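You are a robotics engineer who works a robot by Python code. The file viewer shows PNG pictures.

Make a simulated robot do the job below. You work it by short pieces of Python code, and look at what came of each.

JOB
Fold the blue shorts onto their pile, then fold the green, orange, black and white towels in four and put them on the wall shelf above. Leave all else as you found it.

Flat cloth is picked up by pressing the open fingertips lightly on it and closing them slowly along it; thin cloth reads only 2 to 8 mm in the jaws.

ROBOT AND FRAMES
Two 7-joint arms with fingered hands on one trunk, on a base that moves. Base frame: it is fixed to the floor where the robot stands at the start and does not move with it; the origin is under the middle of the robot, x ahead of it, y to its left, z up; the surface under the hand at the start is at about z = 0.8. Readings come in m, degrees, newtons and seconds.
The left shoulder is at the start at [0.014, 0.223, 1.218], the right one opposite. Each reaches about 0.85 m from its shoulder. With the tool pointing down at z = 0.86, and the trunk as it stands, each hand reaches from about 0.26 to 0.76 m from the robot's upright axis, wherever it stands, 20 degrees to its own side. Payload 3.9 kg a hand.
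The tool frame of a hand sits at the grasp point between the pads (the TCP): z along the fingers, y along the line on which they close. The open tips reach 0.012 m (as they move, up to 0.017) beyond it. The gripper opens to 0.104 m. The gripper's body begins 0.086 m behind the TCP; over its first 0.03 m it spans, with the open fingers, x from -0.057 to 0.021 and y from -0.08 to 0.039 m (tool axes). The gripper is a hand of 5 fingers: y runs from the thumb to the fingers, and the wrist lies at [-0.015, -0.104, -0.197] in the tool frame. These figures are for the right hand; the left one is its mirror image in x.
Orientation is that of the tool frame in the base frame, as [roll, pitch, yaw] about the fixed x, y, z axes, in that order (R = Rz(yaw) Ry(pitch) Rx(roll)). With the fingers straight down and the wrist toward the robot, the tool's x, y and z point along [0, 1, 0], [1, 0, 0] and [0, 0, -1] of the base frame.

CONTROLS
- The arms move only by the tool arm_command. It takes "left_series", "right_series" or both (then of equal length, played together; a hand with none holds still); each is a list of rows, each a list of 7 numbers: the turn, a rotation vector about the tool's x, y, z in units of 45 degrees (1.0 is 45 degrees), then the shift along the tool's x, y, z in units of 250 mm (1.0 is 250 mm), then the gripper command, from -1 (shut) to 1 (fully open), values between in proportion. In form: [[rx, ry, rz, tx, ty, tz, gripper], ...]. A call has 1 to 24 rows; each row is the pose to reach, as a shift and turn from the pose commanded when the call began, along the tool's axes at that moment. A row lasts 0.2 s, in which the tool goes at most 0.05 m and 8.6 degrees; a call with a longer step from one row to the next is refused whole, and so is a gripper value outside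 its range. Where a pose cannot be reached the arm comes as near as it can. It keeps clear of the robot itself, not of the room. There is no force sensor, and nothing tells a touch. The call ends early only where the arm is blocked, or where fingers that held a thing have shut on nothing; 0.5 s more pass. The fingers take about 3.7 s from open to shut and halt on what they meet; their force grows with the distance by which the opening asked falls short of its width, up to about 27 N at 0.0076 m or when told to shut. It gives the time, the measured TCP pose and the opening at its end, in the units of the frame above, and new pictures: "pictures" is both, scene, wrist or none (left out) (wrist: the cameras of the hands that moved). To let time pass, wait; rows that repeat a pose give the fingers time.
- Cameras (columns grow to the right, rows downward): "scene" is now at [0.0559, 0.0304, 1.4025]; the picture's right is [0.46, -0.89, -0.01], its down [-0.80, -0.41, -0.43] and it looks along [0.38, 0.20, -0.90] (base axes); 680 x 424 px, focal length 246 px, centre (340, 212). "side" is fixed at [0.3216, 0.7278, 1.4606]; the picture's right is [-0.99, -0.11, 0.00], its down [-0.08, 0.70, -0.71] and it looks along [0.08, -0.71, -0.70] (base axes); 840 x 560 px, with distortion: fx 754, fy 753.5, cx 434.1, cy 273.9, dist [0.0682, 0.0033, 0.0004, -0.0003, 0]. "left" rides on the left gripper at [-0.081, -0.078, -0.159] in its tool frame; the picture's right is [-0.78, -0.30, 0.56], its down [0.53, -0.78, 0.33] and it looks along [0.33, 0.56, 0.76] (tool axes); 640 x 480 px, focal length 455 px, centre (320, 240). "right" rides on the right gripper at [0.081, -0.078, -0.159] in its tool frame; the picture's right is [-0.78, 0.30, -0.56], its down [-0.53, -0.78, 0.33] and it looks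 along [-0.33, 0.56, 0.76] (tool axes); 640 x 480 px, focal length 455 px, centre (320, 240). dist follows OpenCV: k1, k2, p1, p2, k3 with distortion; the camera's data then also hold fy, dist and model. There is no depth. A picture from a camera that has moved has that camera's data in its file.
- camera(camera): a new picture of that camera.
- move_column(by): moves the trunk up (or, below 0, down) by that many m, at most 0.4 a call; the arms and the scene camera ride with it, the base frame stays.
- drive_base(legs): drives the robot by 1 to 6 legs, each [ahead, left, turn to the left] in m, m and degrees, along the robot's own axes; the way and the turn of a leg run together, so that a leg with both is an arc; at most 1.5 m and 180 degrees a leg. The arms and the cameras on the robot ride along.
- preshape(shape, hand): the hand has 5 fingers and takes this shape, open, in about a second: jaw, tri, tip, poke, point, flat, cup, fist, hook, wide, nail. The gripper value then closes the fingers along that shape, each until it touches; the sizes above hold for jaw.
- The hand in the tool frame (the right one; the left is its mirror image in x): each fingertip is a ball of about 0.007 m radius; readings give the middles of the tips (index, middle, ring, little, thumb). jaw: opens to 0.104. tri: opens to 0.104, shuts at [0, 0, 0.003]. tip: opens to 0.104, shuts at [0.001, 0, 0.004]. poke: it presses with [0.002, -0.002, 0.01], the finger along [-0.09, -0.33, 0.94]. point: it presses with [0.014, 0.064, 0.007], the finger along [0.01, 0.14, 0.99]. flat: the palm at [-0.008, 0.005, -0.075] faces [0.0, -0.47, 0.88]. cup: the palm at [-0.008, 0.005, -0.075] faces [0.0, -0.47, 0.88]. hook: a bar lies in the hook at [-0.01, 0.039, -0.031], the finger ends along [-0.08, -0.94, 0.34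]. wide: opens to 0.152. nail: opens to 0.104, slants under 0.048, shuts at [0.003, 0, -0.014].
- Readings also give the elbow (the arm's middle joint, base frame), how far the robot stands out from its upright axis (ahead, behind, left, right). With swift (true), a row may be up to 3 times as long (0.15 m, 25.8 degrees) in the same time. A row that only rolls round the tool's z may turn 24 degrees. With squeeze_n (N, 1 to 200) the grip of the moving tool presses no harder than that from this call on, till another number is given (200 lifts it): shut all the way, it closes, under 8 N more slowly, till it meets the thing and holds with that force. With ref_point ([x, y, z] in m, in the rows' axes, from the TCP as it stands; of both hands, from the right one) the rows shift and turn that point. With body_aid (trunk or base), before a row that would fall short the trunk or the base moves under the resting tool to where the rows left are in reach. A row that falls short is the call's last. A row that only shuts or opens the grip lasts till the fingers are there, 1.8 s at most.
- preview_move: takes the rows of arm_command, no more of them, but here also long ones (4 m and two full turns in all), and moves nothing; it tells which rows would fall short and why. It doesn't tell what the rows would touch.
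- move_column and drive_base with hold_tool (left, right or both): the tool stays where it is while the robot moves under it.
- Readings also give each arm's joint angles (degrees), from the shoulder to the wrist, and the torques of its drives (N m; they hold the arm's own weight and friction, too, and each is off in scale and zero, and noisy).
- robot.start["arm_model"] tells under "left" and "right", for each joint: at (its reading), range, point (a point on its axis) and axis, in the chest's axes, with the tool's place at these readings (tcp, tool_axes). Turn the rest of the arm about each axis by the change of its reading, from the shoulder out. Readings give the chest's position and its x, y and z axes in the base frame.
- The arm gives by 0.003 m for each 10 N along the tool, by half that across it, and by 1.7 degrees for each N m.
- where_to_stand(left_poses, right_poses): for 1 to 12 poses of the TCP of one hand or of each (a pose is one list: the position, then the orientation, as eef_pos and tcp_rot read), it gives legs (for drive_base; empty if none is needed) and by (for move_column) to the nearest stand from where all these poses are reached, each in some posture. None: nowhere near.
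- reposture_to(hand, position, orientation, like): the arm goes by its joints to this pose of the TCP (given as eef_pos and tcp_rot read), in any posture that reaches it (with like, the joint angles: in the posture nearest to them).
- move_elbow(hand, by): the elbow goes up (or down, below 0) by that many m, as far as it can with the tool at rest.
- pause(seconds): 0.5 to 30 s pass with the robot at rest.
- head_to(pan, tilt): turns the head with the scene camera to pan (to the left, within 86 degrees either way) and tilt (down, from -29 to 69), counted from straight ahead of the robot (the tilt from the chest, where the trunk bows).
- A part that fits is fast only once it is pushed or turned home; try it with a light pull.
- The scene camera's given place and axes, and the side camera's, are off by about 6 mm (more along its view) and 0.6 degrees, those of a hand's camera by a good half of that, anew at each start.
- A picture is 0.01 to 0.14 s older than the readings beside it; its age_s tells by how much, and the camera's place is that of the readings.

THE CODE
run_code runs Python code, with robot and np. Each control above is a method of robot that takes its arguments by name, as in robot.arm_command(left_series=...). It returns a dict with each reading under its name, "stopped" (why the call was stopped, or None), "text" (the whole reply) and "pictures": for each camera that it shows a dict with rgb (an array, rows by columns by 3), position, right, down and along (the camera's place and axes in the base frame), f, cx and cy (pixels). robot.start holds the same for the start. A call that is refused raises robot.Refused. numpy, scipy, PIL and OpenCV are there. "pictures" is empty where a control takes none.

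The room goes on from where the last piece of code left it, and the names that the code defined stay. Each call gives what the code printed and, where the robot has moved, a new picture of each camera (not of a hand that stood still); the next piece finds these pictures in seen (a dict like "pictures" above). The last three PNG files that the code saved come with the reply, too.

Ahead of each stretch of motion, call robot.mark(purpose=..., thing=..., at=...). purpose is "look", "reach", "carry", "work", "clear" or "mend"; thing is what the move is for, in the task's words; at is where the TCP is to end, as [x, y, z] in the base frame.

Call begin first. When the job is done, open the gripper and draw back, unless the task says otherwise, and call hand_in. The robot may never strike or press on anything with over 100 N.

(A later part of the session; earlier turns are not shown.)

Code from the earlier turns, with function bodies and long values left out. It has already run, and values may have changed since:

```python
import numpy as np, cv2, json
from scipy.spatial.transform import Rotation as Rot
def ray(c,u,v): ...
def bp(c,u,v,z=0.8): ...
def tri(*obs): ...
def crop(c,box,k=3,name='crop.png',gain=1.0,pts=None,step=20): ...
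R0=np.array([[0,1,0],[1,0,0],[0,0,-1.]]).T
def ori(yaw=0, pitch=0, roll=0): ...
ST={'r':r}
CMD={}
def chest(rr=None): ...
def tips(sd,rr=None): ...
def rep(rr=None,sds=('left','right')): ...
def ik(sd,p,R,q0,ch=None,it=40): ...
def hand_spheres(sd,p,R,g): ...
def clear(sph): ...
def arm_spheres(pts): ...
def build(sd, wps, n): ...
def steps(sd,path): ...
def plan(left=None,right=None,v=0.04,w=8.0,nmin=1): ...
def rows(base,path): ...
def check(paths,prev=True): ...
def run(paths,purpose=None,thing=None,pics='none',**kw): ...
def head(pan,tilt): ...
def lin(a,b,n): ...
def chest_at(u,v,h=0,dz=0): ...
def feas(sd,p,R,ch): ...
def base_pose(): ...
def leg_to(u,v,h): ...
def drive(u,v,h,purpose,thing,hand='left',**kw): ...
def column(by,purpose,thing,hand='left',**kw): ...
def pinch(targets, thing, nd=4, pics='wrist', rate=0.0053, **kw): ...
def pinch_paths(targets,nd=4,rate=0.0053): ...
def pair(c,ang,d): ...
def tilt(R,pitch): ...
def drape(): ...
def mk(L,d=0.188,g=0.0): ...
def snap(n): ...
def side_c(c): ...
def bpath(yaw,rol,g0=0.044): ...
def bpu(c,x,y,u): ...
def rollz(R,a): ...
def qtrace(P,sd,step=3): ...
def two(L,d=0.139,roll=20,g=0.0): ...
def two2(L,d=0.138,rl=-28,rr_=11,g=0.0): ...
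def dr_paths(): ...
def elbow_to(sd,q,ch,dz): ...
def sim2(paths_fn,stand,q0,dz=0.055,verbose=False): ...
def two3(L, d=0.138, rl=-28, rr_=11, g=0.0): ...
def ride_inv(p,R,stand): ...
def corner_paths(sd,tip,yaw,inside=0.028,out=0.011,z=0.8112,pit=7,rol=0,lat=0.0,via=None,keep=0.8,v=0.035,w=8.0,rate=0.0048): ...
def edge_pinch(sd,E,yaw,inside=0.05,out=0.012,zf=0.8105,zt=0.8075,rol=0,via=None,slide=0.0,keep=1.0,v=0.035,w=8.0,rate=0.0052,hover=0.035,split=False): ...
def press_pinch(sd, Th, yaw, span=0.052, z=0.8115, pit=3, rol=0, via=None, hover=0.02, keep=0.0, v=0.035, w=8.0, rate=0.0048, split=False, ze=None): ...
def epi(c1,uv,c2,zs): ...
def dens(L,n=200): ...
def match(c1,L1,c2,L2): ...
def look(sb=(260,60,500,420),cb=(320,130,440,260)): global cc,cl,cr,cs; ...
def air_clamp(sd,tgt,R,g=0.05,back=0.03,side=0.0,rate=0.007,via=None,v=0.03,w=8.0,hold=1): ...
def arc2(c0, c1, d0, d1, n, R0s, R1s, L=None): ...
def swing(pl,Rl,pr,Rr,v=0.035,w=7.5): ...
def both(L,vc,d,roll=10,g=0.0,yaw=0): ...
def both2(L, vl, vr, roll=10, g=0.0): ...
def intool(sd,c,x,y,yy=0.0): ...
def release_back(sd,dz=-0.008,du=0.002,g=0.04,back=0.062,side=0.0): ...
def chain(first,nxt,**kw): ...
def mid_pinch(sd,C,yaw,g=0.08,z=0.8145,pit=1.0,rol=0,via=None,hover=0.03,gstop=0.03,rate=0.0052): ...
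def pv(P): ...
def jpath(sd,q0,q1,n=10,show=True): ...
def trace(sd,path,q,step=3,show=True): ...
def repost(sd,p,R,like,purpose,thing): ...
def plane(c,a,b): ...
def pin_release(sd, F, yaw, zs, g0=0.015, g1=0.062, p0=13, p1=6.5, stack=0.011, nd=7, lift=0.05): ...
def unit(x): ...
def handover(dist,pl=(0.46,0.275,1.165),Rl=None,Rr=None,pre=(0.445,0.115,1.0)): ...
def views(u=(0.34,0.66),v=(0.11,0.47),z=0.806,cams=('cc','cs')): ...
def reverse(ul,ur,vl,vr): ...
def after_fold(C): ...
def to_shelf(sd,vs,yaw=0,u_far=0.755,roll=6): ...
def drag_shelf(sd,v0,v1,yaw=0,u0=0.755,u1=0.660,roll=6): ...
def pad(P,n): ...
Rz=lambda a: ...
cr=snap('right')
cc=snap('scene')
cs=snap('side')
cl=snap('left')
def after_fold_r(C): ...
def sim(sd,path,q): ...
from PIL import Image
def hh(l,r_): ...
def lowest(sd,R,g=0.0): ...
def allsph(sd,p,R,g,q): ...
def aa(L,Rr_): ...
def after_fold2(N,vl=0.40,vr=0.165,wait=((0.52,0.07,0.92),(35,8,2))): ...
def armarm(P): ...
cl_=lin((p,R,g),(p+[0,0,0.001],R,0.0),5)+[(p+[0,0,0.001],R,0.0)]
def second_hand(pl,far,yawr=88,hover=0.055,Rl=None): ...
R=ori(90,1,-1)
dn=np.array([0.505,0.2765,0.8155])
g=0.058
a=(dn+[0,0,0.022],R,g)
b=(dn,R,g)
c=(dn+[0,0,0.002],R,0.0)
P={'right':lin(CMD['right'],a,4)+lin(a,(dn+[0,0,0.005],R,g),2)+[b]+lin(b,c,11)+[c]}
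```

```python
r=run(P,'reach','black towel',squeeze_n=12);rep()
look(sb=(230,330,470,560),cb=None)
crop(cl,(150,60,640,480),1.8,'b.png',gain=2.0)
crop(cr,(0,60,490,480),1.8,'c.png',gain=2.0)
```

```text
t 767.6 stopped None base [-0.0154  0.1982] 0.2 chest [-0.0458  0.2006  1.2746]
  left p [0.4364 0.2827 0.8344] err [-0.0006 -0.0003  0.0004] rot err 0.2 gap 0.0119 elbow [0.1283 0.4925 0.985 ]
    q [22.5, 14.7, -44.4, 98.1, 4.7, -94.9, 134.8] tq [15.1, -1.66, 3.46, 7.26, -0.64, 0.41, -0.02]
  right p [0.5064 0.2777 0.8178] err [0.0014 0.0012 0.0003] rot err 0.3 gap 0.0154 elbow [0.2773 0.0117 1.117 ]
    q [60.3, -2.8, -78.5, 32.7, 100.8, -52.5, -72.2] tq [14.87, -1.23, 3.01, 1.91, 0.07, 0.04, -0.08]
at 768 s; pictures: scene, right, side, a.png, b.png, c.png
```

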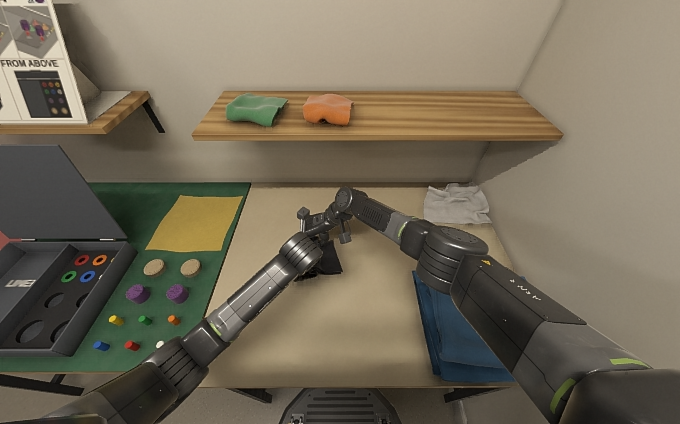

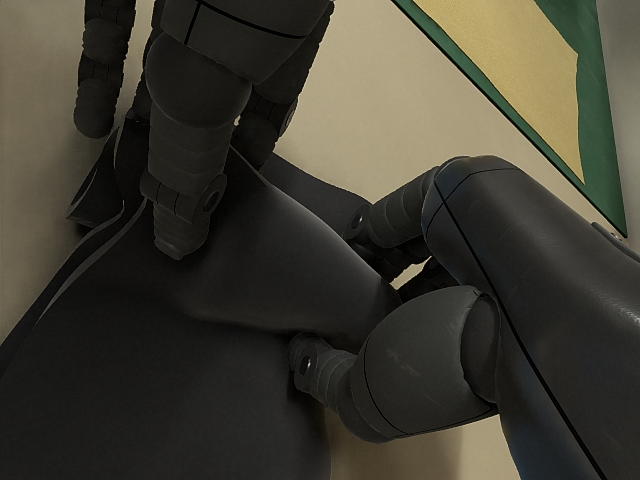

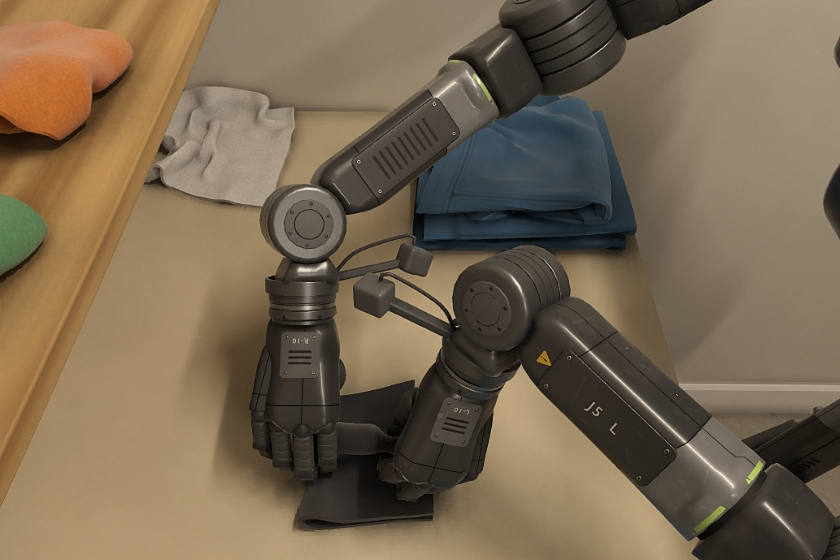

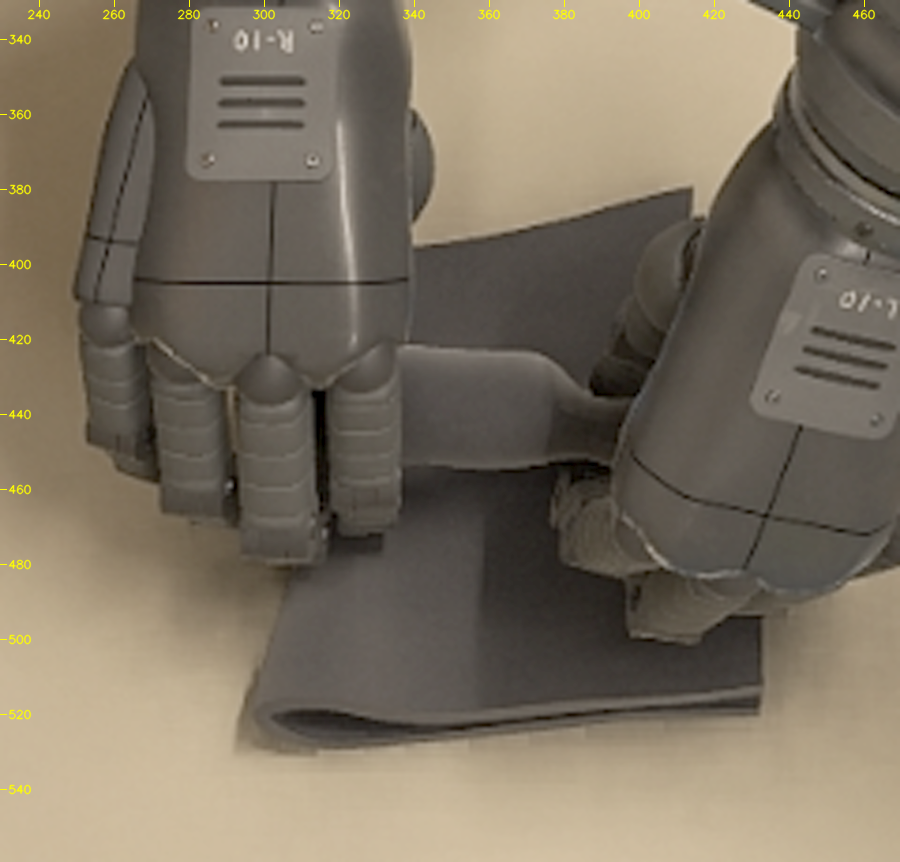

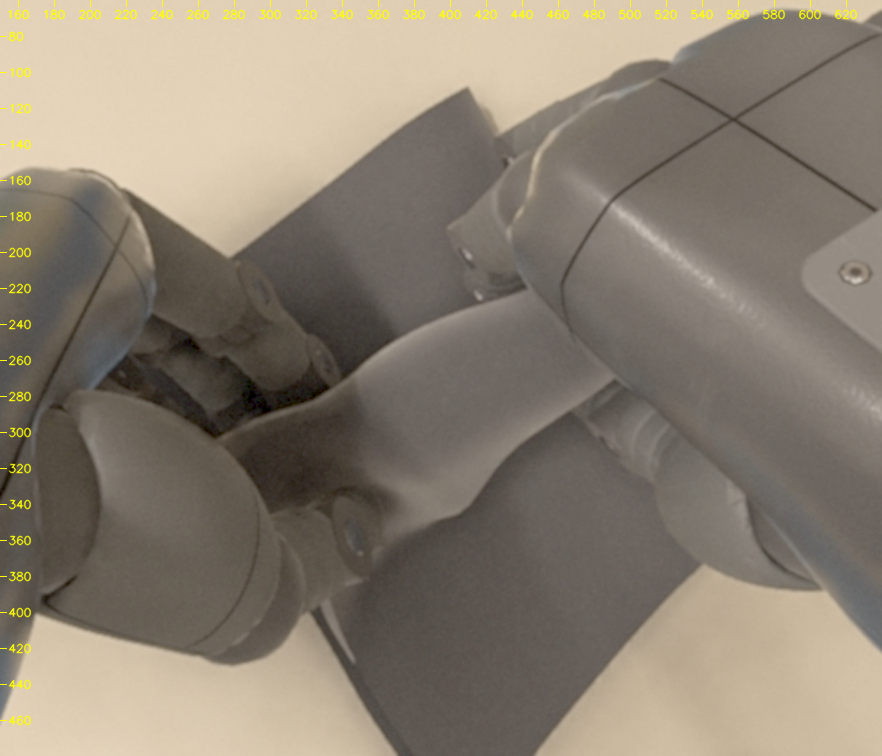

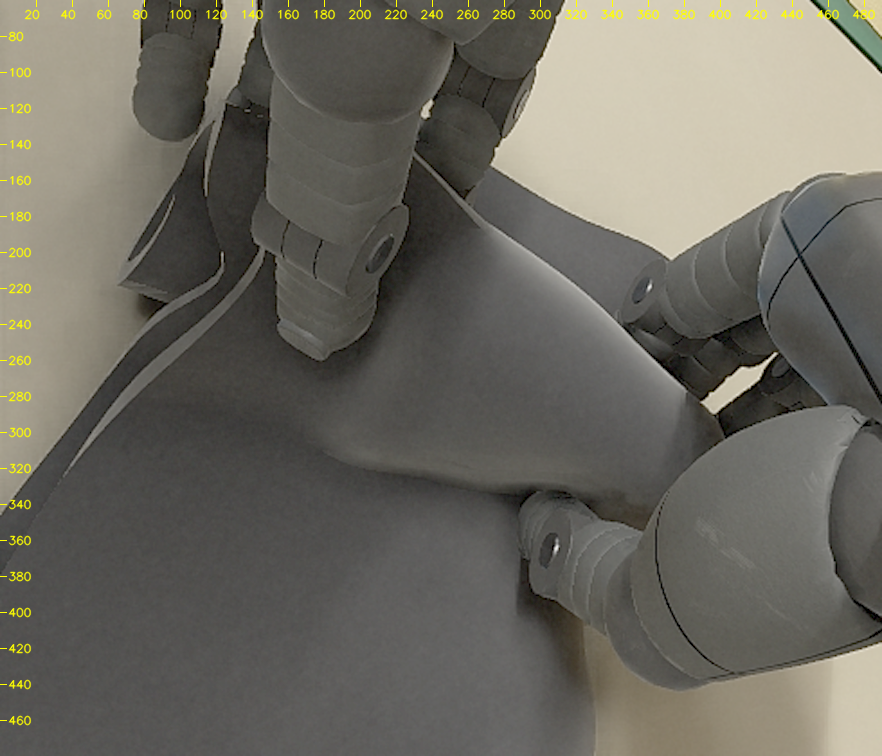

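```python
from scipy.interpolate import PchipInterpolator
def ypr(R):
    M=R@R0.T  # = Rz(yaw) Ry(-pitch) R0 Ry(roll) R0^T ; tool y = +u at rest
    a=Rot.from_matrix(M).as_euler('ZYX',degrees=True)
    return a[0],-a[1],a[2]
print(ypr(ori(79,-26,-24)),ypr(ori(20,40,10)))
def pairstate():
    l,r_=CMD['left'],CMD['right'];c=(l[0]+r_[0])/2;dv=l[0]-r_[0]
    psi=np.degrees(np.arctan2(-dv[0],dv[1]));a=ypr(l[1]);b=ypr(r_[1])
    return np.array([*c,psi,np.hypot(dv[0],dv[1]),dv[2],a[0]-psi,a[1],a[2],b[0]-psi,b[1],b[2]])
def pairpose(s,g=0.0):
    c=s[:3];psi=s[3];e=np.array([-np.sin(np.radians(psi)),np.cos(np.radians(psi)),0])*s[4]/2+[0,0,s[5]/2]
    return (c+e,ori(psi+s[6],s[7],s[8]),g),(c-e,ori(psi+s[9],s[10],s[11]),g)
def pairpath(W,v=0.035,w=7.5):
    S=np.array([pairstate()]+[np.array(x,float) for x in W])
    dd=[max(np.linalg.norm(S[i+1,:3]-S[i,:3]),0.3*np.radians(np.abs(S[i+1,[3,7,10]]-S[i,[3,7,10]]).max()),1e-3)**0.8 for i in range(len(S)-1)]
    ts=np.r_[0,np.cumsum(dd)];ts/=ts[-1];f=PchipInterpolator(ts,S);n=2
    while True:
        x=np.arange(1,n+1)/n;sx=0.55*x+0.45*(3*x**2-2*x**3);pp=[pairpose(s) for s in f(sx)]
        P={'left':[a for a,b in pp],'right':[b for a,b in pp]}
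        if all(steps(k,x_)[0]<=v and steps(k,x_)[1]<=w for k,x_ in P.items()):return P
        n+=1
print(pairstate().round(3))
d=0.071
W=[(0.466,0.275,0.885,78,d,0.004,-14,-18,-20,9,4,5),
   (0.455,0.235,0.99,47,d,0,-24,-2,-16,17,12,10),
   (0.46,0.17,1.14,16,d,0,-28,16,-15,22,26,12),
   (0.50,0.115,1.255,2,d,0,-28,32,-15,22,40,12),
   (0.60,0.087,1.292,0,d,0,-28,38,-14,20,46,12),
   (0.72,0.082,1.275,0,d,0,-28,42,-14,20,48,12)]
P=pairpath(W);check(P);armarm(P)
for sd in P:qtrace(P,sd,3);print(sim(sd,P[sd],ST['r'][sd+'_joint angles']))
```

```text
(np.float64(79.00000000000001), np.float64(-26.00000000000001), np.float64(-23.999999999999996)) (np.float64(19.999999999999996), np.float64(40.0), np.float64(10.0))
[  0.471   0.28    0.826  84.54    0.068   0.016  -5.54  -26.    -24.      5.46    1.     -1.   ]
left 33 rows ikerr 0.0001 q [ 83.   0. -48.  43.  65. -32.  -1.] elbow [0.32  0.409 1.248] {'table': (0.053, 'f')}
right 33 rows ikerr 0.0003 q [ 85.  35. -71.  65.  86. -18.   2.] elbow [ 0.27  -0.198  1.259] {'table': (0.064, 'f'), 'shelf': (0.023, 'wrist'), 'wall': (-0.013, 'elbow')}
hand-hand (np.float64(0.004525424613812695), 'cam', 'cam')
preview: every row is in reach
left fingertips at the last pose, as now bent (base frame): [[0.707, 0.188, 1.282], [0.716, 0.203, 1.28], [0.72, 0.22, 1.275], [0.722, 0.238, 1.283], [0.693, 0.2, 1.267]]
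right fingertips at the last pose, as now bent (base frame): [[0.718, 0.14, 1.282], [0.728, 0.126, 1.28], [0.732, 0.11, 1.277], [0.735, 0.092, 1.284], [0.705, 0.127, 1.265]]
arm-arm (0.005, 'cam', 'cam')
    [24, 16, -45, 99, 6, -96, 132]
    [29, 18, -49, 104, 9, -102, 122]
    [35, 21, -53, 110, 13, -105, 110]
    [42, 24, -56, 116, 17, -102, 95]
    [50, 26, -57, 121, 23, -96, 79]
    [58, 26, -53, 121, 32, -87, 64]
    [65, 24, -50, 117, 37, -77, 54]
    [70, 20, -48, 108, 40, -67, 45]
    [75, 14, -48, 91, 42, -57, 36]
    [77, 10, -49, 74, 47, -46, 26]
    [81, 4, -49, 56, 56, -36, 12]
    [83, 0, -48, 43, 65, -32, -1]
(array([ 83.,   0., -48.,  43.,  65., -32.,  -1.]), array([0.32 , 0.409, 1.248]), 'vmin', np.float64(0.409), 'margin', 10)
    [61, -2, -78, 35, 101, -54, -70]
    [64, 4, -77, 44, 103, -58, -61]
    [65, 13, -77, 60, 102, -55, -47]
    [67, 26, -77, 79, 97, -46, -26]
    [70, 38, -77, 97, 87, -39, -2]
    [73, 50, -73, 112, 68, -36, 27]
    [74, 56, -65, 121, 54, -40, 46]
    [76, 58, -61, 118, 50, -39, 50]
    [79, 53, -61, 105, 51, -34, 44]
    [82, 47, -65, 90, 58, -27, 33]
    [85, 40, -70, 75, 72, -20, 17]
    [85, 35, -71, 65, 86, -18, 2]
(array([ 85.,  35., -71.,  65.,  86., -18.,   2.]), array([ 0.27 , -0.198,  1.259]), 'vmin', np.float64(-0.291), 'margin', 21)
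at 768 s; pictures: scene, side
```

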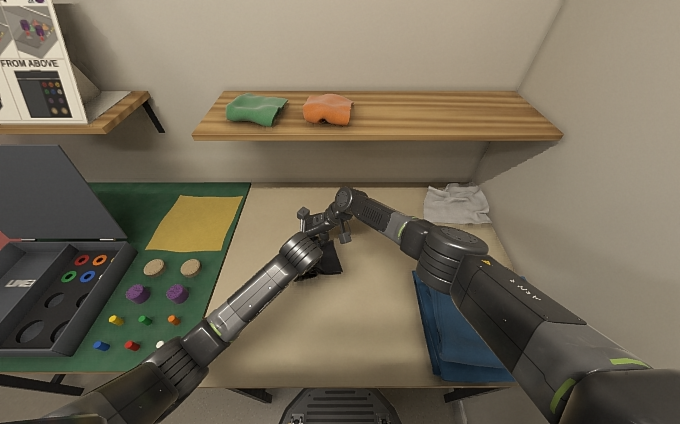

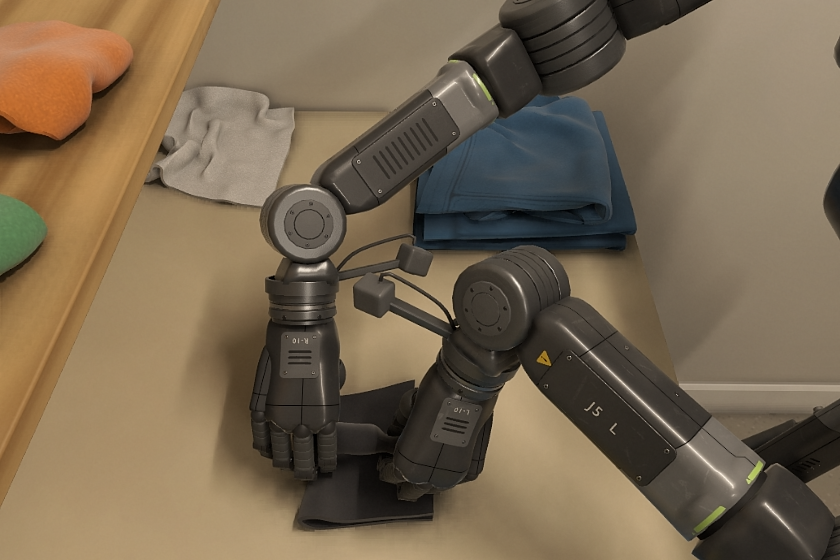

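```python
W=[(0.460,0.278,0.885,78,d,0.004,-14,-20,-21,9,4,4),
   (0.442,0.27,0.99,50,d,0,-26,-6,-18,15,12,8),
   (0.45,0.25,1.13,18,d,0,-32,12,-18,18,26,10),
   (0.51,0.20,1.255,2,d,0,-33,28,-17,18,40,10),
   (0.60,0.115,1.295,0,d,0,-32,36,-16,18,46,11),
   (0.72,0.084,1.275,0,d,0,-31,38,-15,18,46,11)]
P=pairpath(W);check(P);armarm(P)
for sd in P:qtrace(P,sd,3);print(sim(sd,P[sd],ST['r'][sd+'_joint angles']))
```

```text
left 36 rows ikerr 0.0003 q [ 85.  -4. -40.  34.  71. -39. -15.] elbow [0.319 0.39  1.264] {'table': (0.052, 'f')}
right 36 rows ikerr 0.0001 q [ 86.  35. -71.  67.  71. -21.  16.] elbow [ 0.272 -0.196  1.263] {'table': (0.062, 'f'), 'shelf': (0.033, 'wrist'), 'wall': (0.031, 'elbow')}
hand-hand (np.float64(0.014385552459068071), 'cam', 'cam')
preview: every row is in reach
left fingertips at the last pose, as now bent (base frame): [[0.707, 0.19, 1.281], [0.716, 0.204, 1.279], [0.721, 0.22, 1.274], [0.725, 0.238, 1.282], [0.692, 0.202, 1.268]]
right fingertips at the last pose, as now bent (base frame): [[0.718, 0.142, 1.281], [0.728, 0.128, 1.28], [0.731, 0.111, 1.277], [0.734, 0.093, 1.284], [0.704, 0.129, 1.265]]
arm-arm (0.014, 'cam', 'cam')
    [23, 16, -45, 99, 6, -96, 132]
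    [27, 19, -47, 105, 10, -101, 124]
    [32, 23, -50, 112, 15, -104, 112]
    [38, 29, -52, 119, 21, -101, 96]
    [44, 35, -50, 125, 29, -94, 80]
    [50, 39, -45, 126, 42, -83, 61]
    [57, 39, -40, 121, 54, -74, 46]
    [64, 34, -39, 110, 62, -67, 31]
    [70, 25, -40, 99, 59, -62, 26]
    [74, 16, -43, 84, 56, -55, 21]
    [77, 9, -44, 68, 58, -48, 12]
    [82, 2, -43, 49, 64, -42, -1]
    [85, -4, -40, 34, 71, -39, -15]
(array([ 85.,  -4., -40.,  34.,  71., -39., -15.]), array([0.319, 0.39 , 1.264]), 'vmin', np.float64(0.39), 'margin', 11)
    [61, -1, -79, 36, 101, -54, -69]
    [63, 4, -78, 47, 101, -56, -60]
    [65, 13, -79, 62, 100, -53, -45]
    [68, 22, -80, 80, 93, -45, -23]
    [71, 31, -81, 96, 77, -38, 7]
    [71, 37, -75, 111, 51, -43, 40]
    [72, 38, -67, 120, 37, -55, 58]
    [75, 39, -63, 120, 31, -60, 62]
    [77, 43, -60, 114, 33, -52, 58]
    [78, 46, -60, 104, 40, -40, 50]
    [82, 43, -64, 90, 49, -32, 40]
    [85, 39, -68, 76, 61, -24, 27]
    [86, 35, -71, 67, 71, -21, 16]
(array([ 86.,  35., -71.,  67.,  71., -21.,  16.]), array([ 0.272, -0.196,  1.263]), 'vmin', np.float64(-0.247), 'margin', 22)
at 768 s; pictures: scene, side
```

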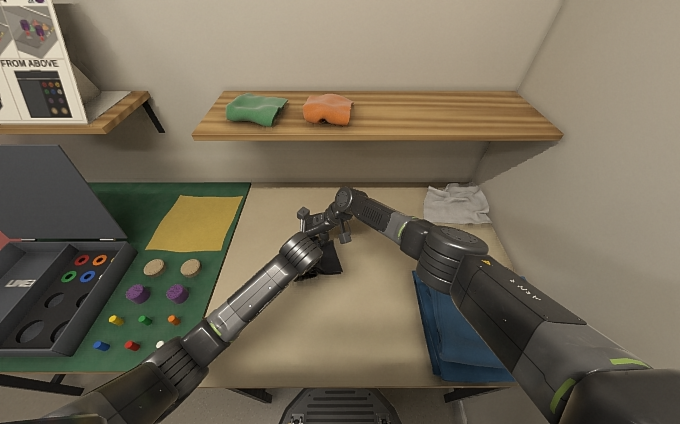

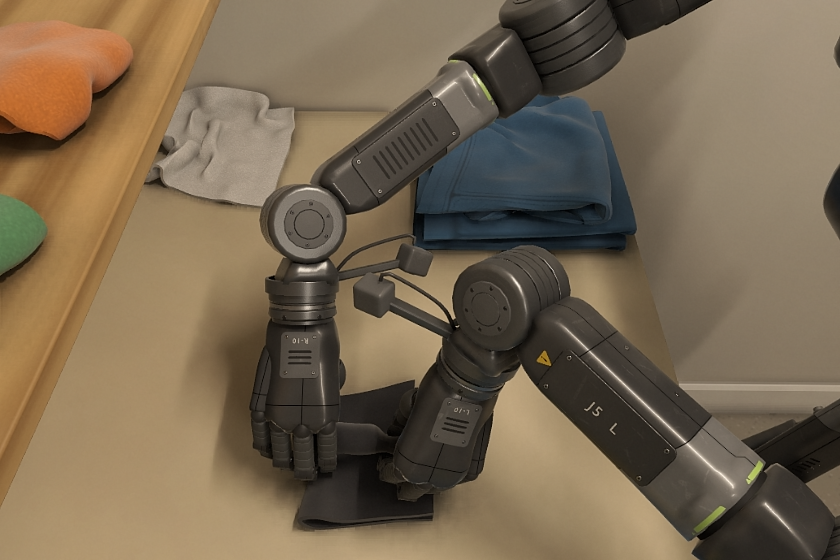

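```python
k=min(range(len(P['left'])),key=lambda i:abs(P['left'][i][0][2]-1.13))+1
PF=P
r=run({sd:P[sd][:k] for sd in P},'carry','black towel',main='right');rep()
look(sb=(230,200,560,560),cb=(260,120,380,240))
Image.fromarray(np.hstack([np.clip(cl['rgb']*1.8,0,255),np.clip(cr['rgb']*1.8,0,255)]).astype(np.uint8)).save('b.png')
```

```text
t 772.0 stopped None base [-0.0154  0.1982] 0.2 chest [-0.0456  0.2     1.2747]
  left p [0.4362 0.2847 1.1198] err [-0.0006 -0.001   0.0008] rot err 0.3 gap 0.0113 elbow [0.2059 0.6212 1.124 ]
    q [51.4, 39.5, -42.2, 125.4, 45.8, -80.1, 55.7] tq [17.05, 3.89, 6.03, 1.95, -0.83, 0.94, -0.03]
  right p [0.4621 0.2176 1.1185] err [ 0.0012 -0.0013 -0.0005] rot err 0.2 gap 0.0147 elbow [ 0.2486 -0.2064  1.184 ]
    q [69.0, 37.3, -69.8, 115.0, 45.5, -48.0, 45.9] tq [13.21, 0.57, 7.32, 1.8, -0.71, 0.76, 0.03]
at 772 s; pictures: scene, right, left, side, a.png, c.png, b.png
```

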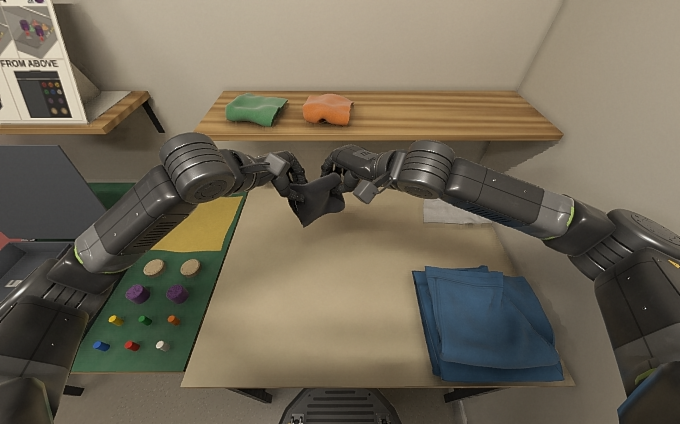

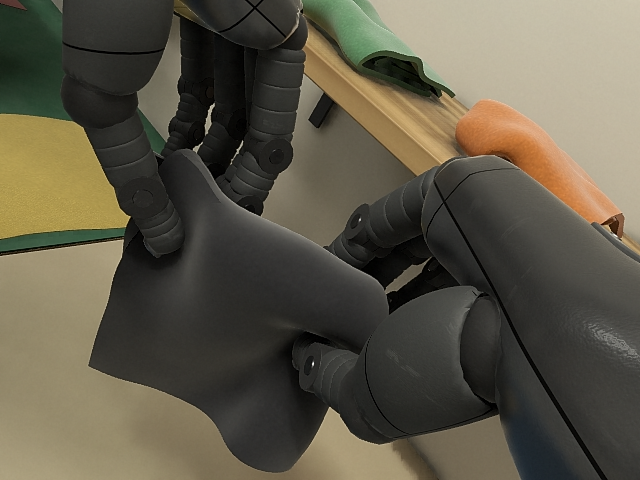

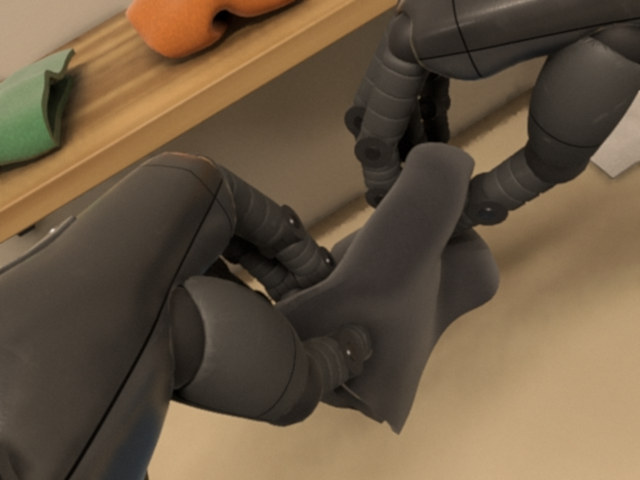

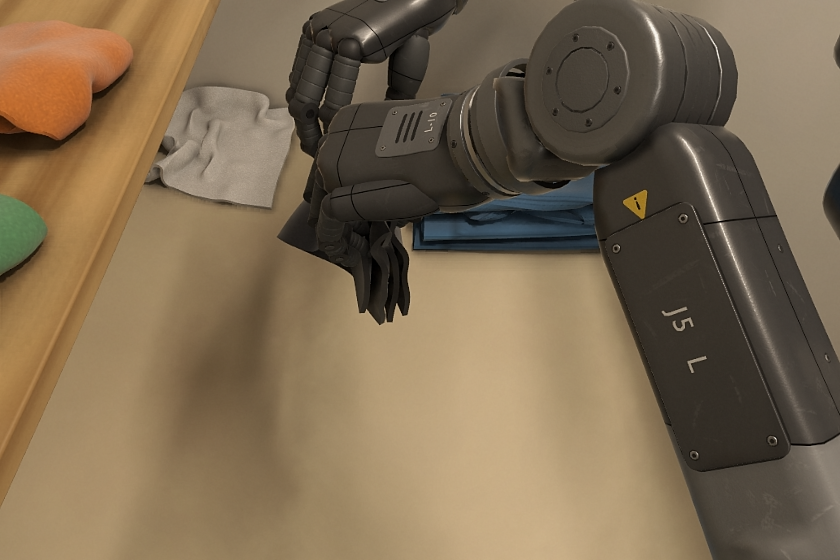

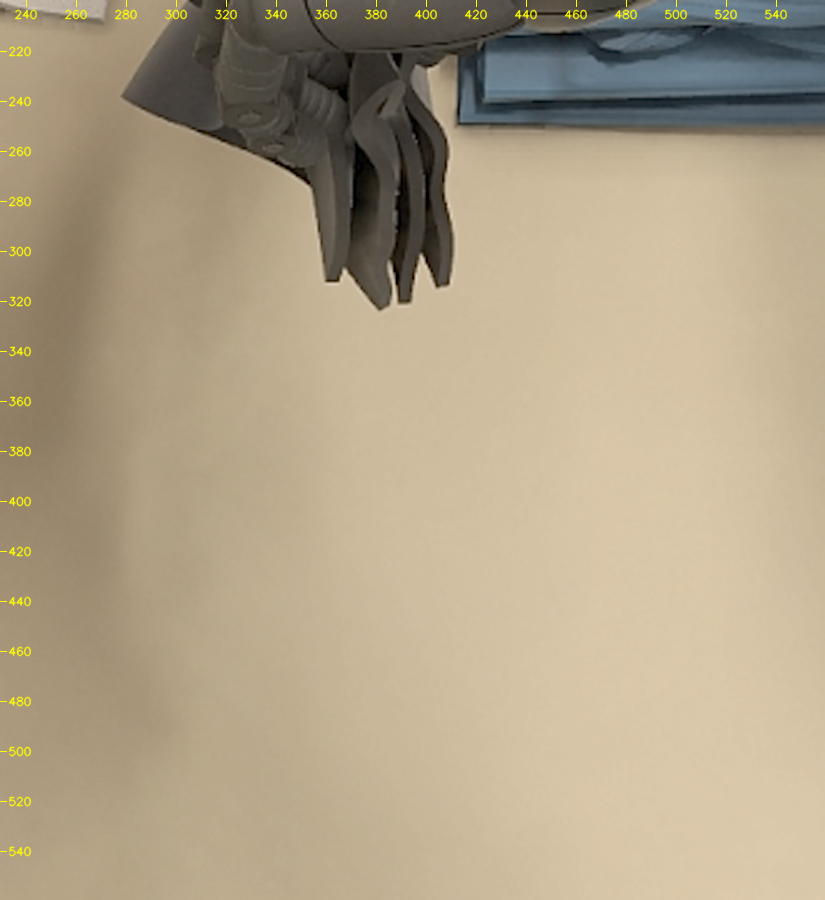

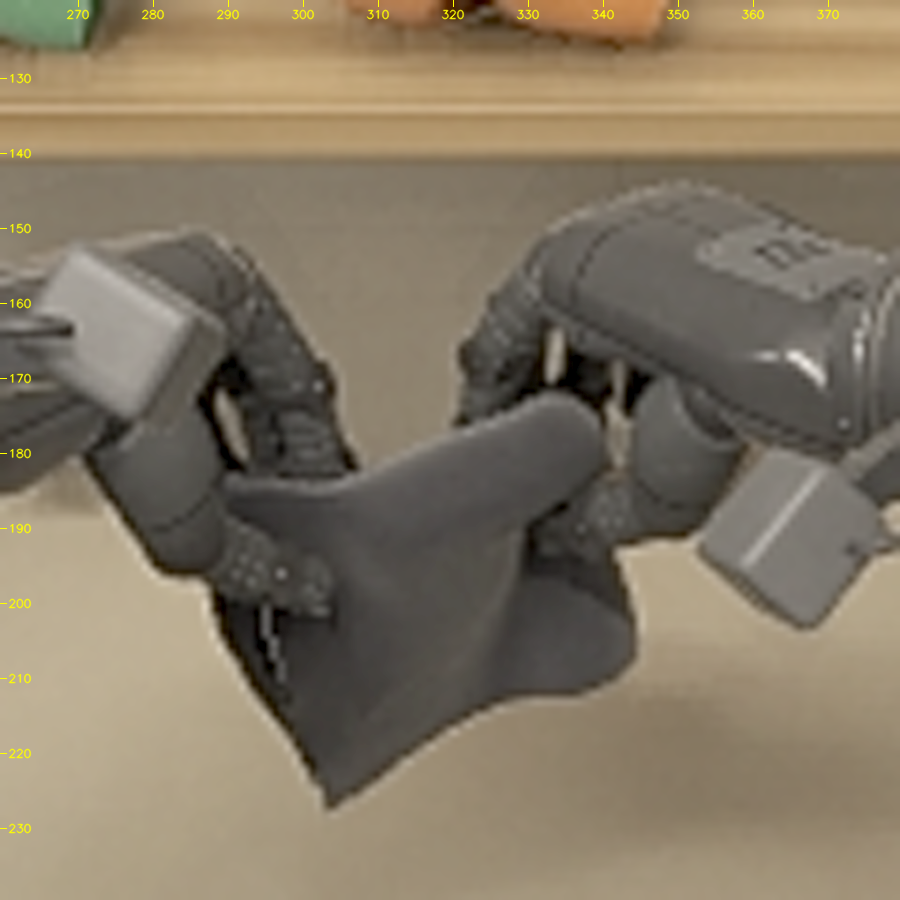

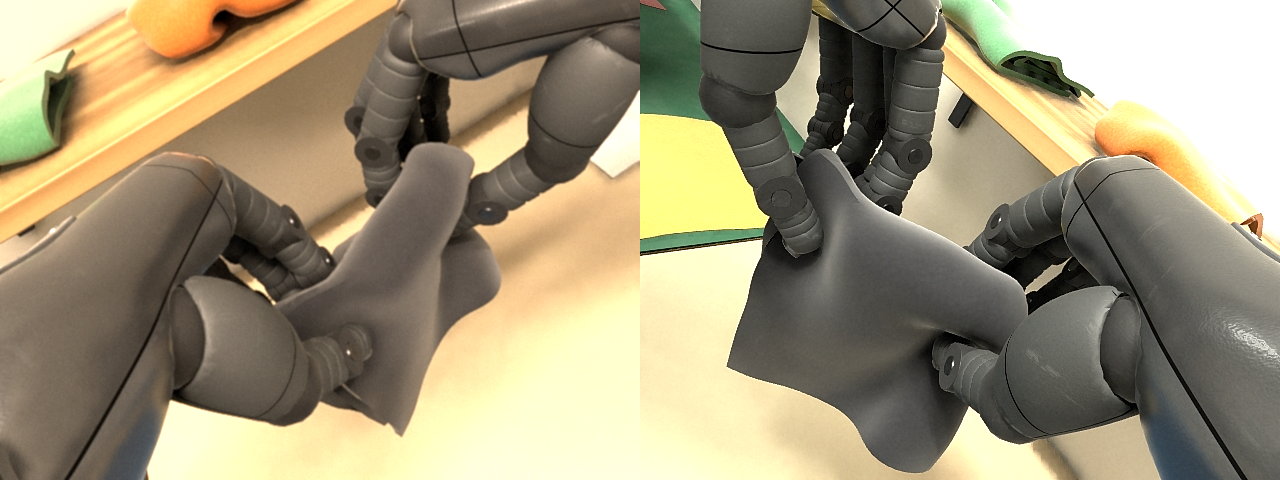

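```python
s=pairstate();print(s.round(3))
def loc(p):
    ps=np.radians(s[3]);dv=np.array(p)-s[:3];return np.array([dv[0]*np.cos(ps)+dv[1]*np.sin(ps),-dv[0]*np.sin(ps)+dv[1]*np.cos(ps),dv[2]]).round(3)
for n,o in dict(LB=[(cr,90,365),(cl,398,433),(cc,304,227),(cs,407,314)],RB=[(cr,275,471),(cl,497,283),(cc,343,209)],RB2=[(cr,245,464),(cl,480,306),(cc,338,212)],mid=[(cr,205,412),(cl,440,337),(cc,325,214)],crestR=[(cr,384,295),(cl,450,146),(cc,336,173)],crestL=[(cr,185,151),(cl,290,298),(cc,291,183)]).items():
    t=tri(*o);print(n,t,loc(t[0]))
for vv in (0.20,0.23,0.26):
    d_=ray(cs,278,238);o=cs['position'];print(loc(o+d_*(vv-o[1])/d_[1]))
```

```text
[  0.449   0.252   1.119  19.896   0.071   0.    -31.819  10.588 -18.     17.971  24.834   9.981]
LB (array([0.4217, 0.2852, 1.0198]), [0.0014, 0.0011, 0.002, 0.0005]) [-0.014  0.04  -0.099]
RB (array([0.453 , 0.1905, 1.0484]), [0.0053, 0.0051, 0.0037]) [-0.017 -0.059 -0.071]
RB2 (array([0.4536, 0.2027, 1.0347]), [0.0047, 0.0048, 0.0046]) [-0.012 -0.048 -0.084]
mid (array([0.4517, 0.2341, 1.0318]), [0.0036, 0.0035, 0.0036]) [-0.004 -0.018 -0.087]
crestR (array([0.4539, 0.2049, 1.1565]), [0.0035, 0.003, 0.0044]) [-0.011 -0.046  0.038]
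crestL (array([0.4321, 0.2945, 1.1498]), [0.0022, 0.0042, 0.0047]) [-0.001  0.045  0.031]
[ 0.063 -0.078 -0.094]
[ 0.065 -0.047 -0.068]
[ 0.068 -0.016 -0.041]
at 772 s; pictures: none, as the robot has not moved
```

```python
W=[(0.51,0.205,1.255,2,d,0,-33,28,-17,18,40,10),
   (0.60,0.115,1.302,0,d,0,-32,39,-16,18,47,11),
   (0.69,0.082,1.296,0,d,0,-31,45,-15,18,50,11),
   (0.733,0.076,1.276,0,d,0,-31,47,-15,18,51,11)]
P=pairpath(W);check(P);armarm(P)
for sd in P:qtrace(P,sd,3);print(sim(sd,P[sd],ST['r'][sd+'_joint angles']))
```

```text
left 18 rows ikerr 0.0001 q [ 82.  -5. -37.  33.  78. -30. -27.] elbow [0.318 0.385 1.246] {'back': (0.08, 'f')}
right 18 rows ikerr 0.0002 q [ 85.  35. -72.  64.  77. -13.  10.] elbow [ 0.273 -0.194  1.257] {'wall': (0.035, 'elbow')}
hand-hand (np.float64(0.046006643637404754), 'f', 'f')
preview: every row is in reach
left fingertips at the last pose, as now bent (base frame): [[0.721, 0.184, 1.284], [0.729, 0.198, 1.282], [0.735, 0.214, 1.277], [0.738, 0.232, 1.284], [0.706, 0.192, 1.269]]
right fingertips at the last pose, as now bent (base frame): [[0.731, 0.135, 1.283], [0.741, 0.121, 1.282], [0.744, 0.104, 1.278], [0.746, 0.086, 1.285], [0.72, 0.121, 1.267]]
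arm-arm (0.046, 'f', 'f')
    [53, 40, -41, 124, 49, -78, 52]
    [60, 37, -38, 116, 59, -72, 38]
    [66, 30, -38, 105, 62, -65, 27]
    [72, 18, -41, 89, 56, -56, 22]
    [75, 8, -42, 70, 55, -43, 11]
    [80, 0, -41, 47, 67, -33, -9]
    [82, -5, -37, 33, 78, -30, -27]
(array([ 82.,  -5., -37.,  33.,  78., -30., -27.]), array([0.318, 0.385, 1.246]), 'vmin', np.float64(0.385), 'margin', 18)
    [69, 37, -68, 117, 42, -51, 50]
    [72, 37, -63, 120, 33, -59, 59]
    [75, 38, -59, 118, 31, -59, 60]
    [77, 44, -57, 107, 39, -45, 51]
    [79, 43, -60, 90, 48, -30, 38]
    [84, 38, -67, 72, 63, -19, 22]
    [85, 35, -72, 64, 77, -13, 10]
(array([ 85.,  35., -72.,  64.,  77., -13.,  10.]), array([ 0.273, -0.194,  1.257]), 'vmin', np.float64(-0.243), 'margin', 24)
at 772 s; pictures: scene, side
```

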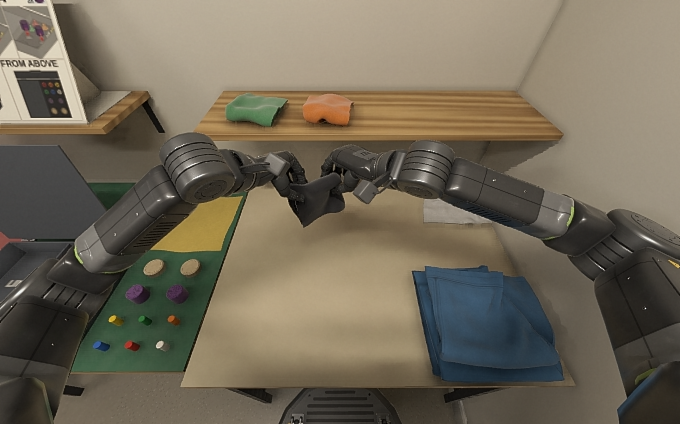

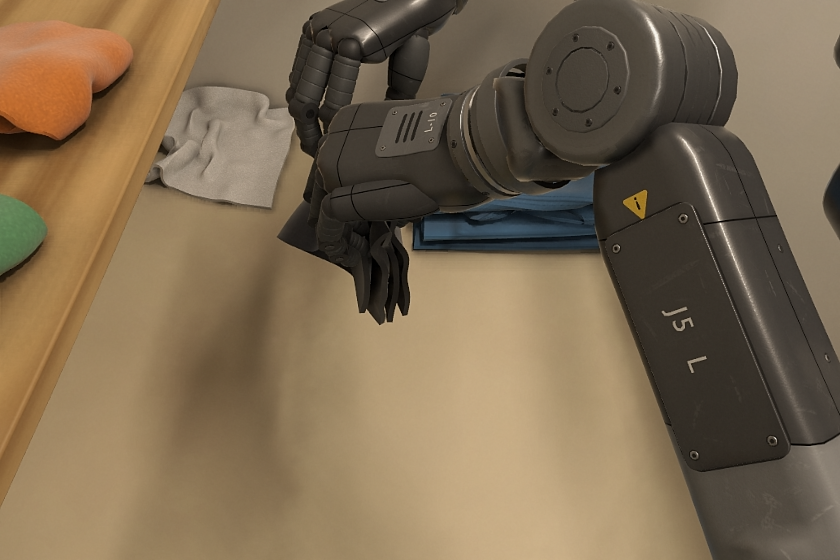

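```python
W=[(0.51,0.205,1.255,2,d,0,-33,28,-14,18,37,7),
   (0.60,0.115,1.302,0,d,0,-32,40,-10,18,42,4),
   (0.69,0.082,1.296,0,d,0,-31,47,-8,18,43,3),
   (0.733,0.076,1.276,0,d,0,-31,49,-8,18,43,3)]
P=pairpath(W);check(P);armarm(P)
for sd in P:qtrace(P,sd,3);print(sim(sd,P[sd],ST['r'][sd+'_joint angles']))
```

```text
left 18 rows ikerr 0.0001 q [ 81.  -1. -47.  42.  62. -24.  -7.] elbow [0.318 0.4   1.236] {}
right 18 rows ikerr 0.0000 q [ 85.  31. -64.  65.  56. -30.  21.] elbow [ 0.283 -0.177  1.256] {'wall': (0.047, 'elbow')}
hand-hand (np.float64(0.03153354238338944), 'cam', 'cam')
preview: every row is in reach
left fingertips at the last pose, as now bent (base frame): [[0.721, 0.185, 1.284], [0.728, 0.199, 1.283], [0.733, 0.216, 1.28], [0.734, 0.234, 1.288], [0.706, 0.192, 1.268]]
right fingertips at the last pose, as now bent (base frame): [[0.733, 0.135, 1.281], [0.742, 0.12, 1.281], [0.742, 0.103, 1.279], [0.743, 0.086, 1.289], [0.719, 0.121, 1.267]]
arm-arm (0.032, 'cam', 'cam')
    [53, 40, -41, 124, 49, -78, 52]
    [61, 37, -39, 116, 58, -73, 38]
    [67, 30, -39, 106, 58, -67, 28]
    [73, 18, -43, 92, 49, -58, 25]
    [75, 9, -45, 74, 43, -44, 19]
    [79, 2, -46, 53, 51, -30, 6]
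    [81, -1, -47, 42, 62, -24, -7]
(array([ 81.,  -1., -47.,  42.,  62., -24.,  -7.]), array([0.318, 0.4  , 1.236]), 'vmin', np.float64(0.4), 'margin', 20)
    [70, 37, -68, 117, 42, -51, 50]
    [74, 36, -64, 120, 35, -62, 59]
    [78, 37, -61, 117, 33, -64, 59]
    [81, 42, -59, 107, 38, -55, 50]
    [82, 40, -60, 90, 44, -43, 39]
    [84, 34, -63, 73, 51, -34, 27]
    [85, 31, -64, 65, 56, -30, 21]
(array([ 85.,  31., -64.,  65.,  56., -30.,  21.]), array([ 0.283, -0.177,  1.256]), 'vmin', np.float64(-0.231), 'margin', 24)
at 772 s; pictures: scene, side
```

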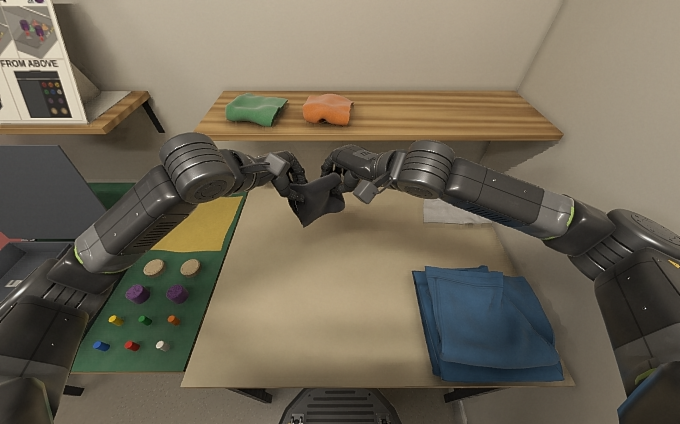

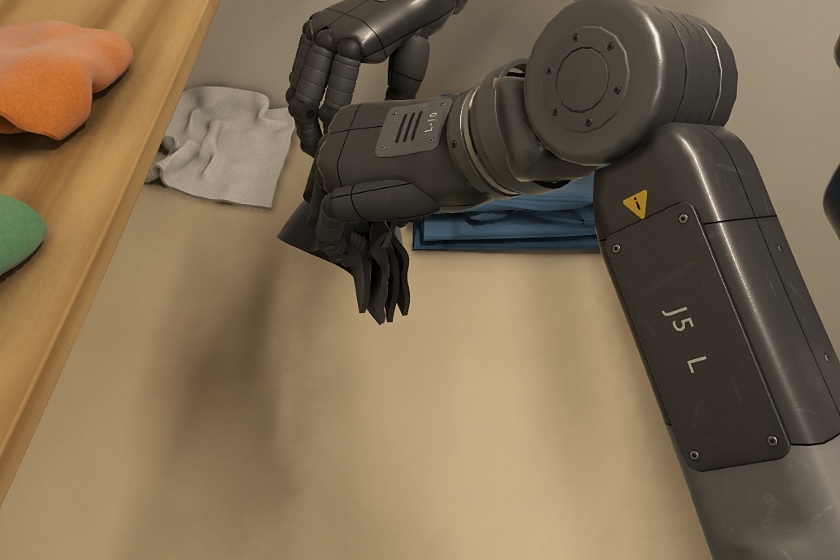

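```python
W[-1]=(0.742,0.076,1.277,0,d,0,-30,49,-7,17,44,3)
P=pairpath(W)
r=run(P,'carry','black towel',main='right');rep()
look(sb=None,cb=(310,40,430,160))
crop(cl,(150,60,640,480),1.8,'a.png',gain=1.6)
crop(cr,(0,60,490,480),1.8,'b.png',gain=1.6)
```

```text
t 777.4 stopped None base [-0.0154  0.1982] 0.2 chest [-0.0434  0.1985  1.2745]
  left p [0.7403 0.1097 1.2777] err [-0.0017 -0.0018  0.0007] rot err 0.4 gap 0.0116 elbow [0.3187 0.3985 1.244 ]
    q [82.3, -1.6, -49.7, 41.1, 57.7, -22.8, -0.4] tq [29.7, -2.01, 4.54, 5.2, 0.06, 1.81, -0.04]
  right p [0.7429 0.0395 1.2754] err [ 0.0009 -0.001  -0.0016] rot err 0.2 gap 0.0109 elbow [ 0.2848 -0.1724  1.254 ]
    q [84.2, 30.0, -63.2, 63.7, 52.8, -29.5, 22.6] tq [18.71, 0.25, 6.52, 1.96, -0.16, 1.11, -0.04]
at 777 s; pictures: scene, right, left, side, c.png, a.png, b.png
```

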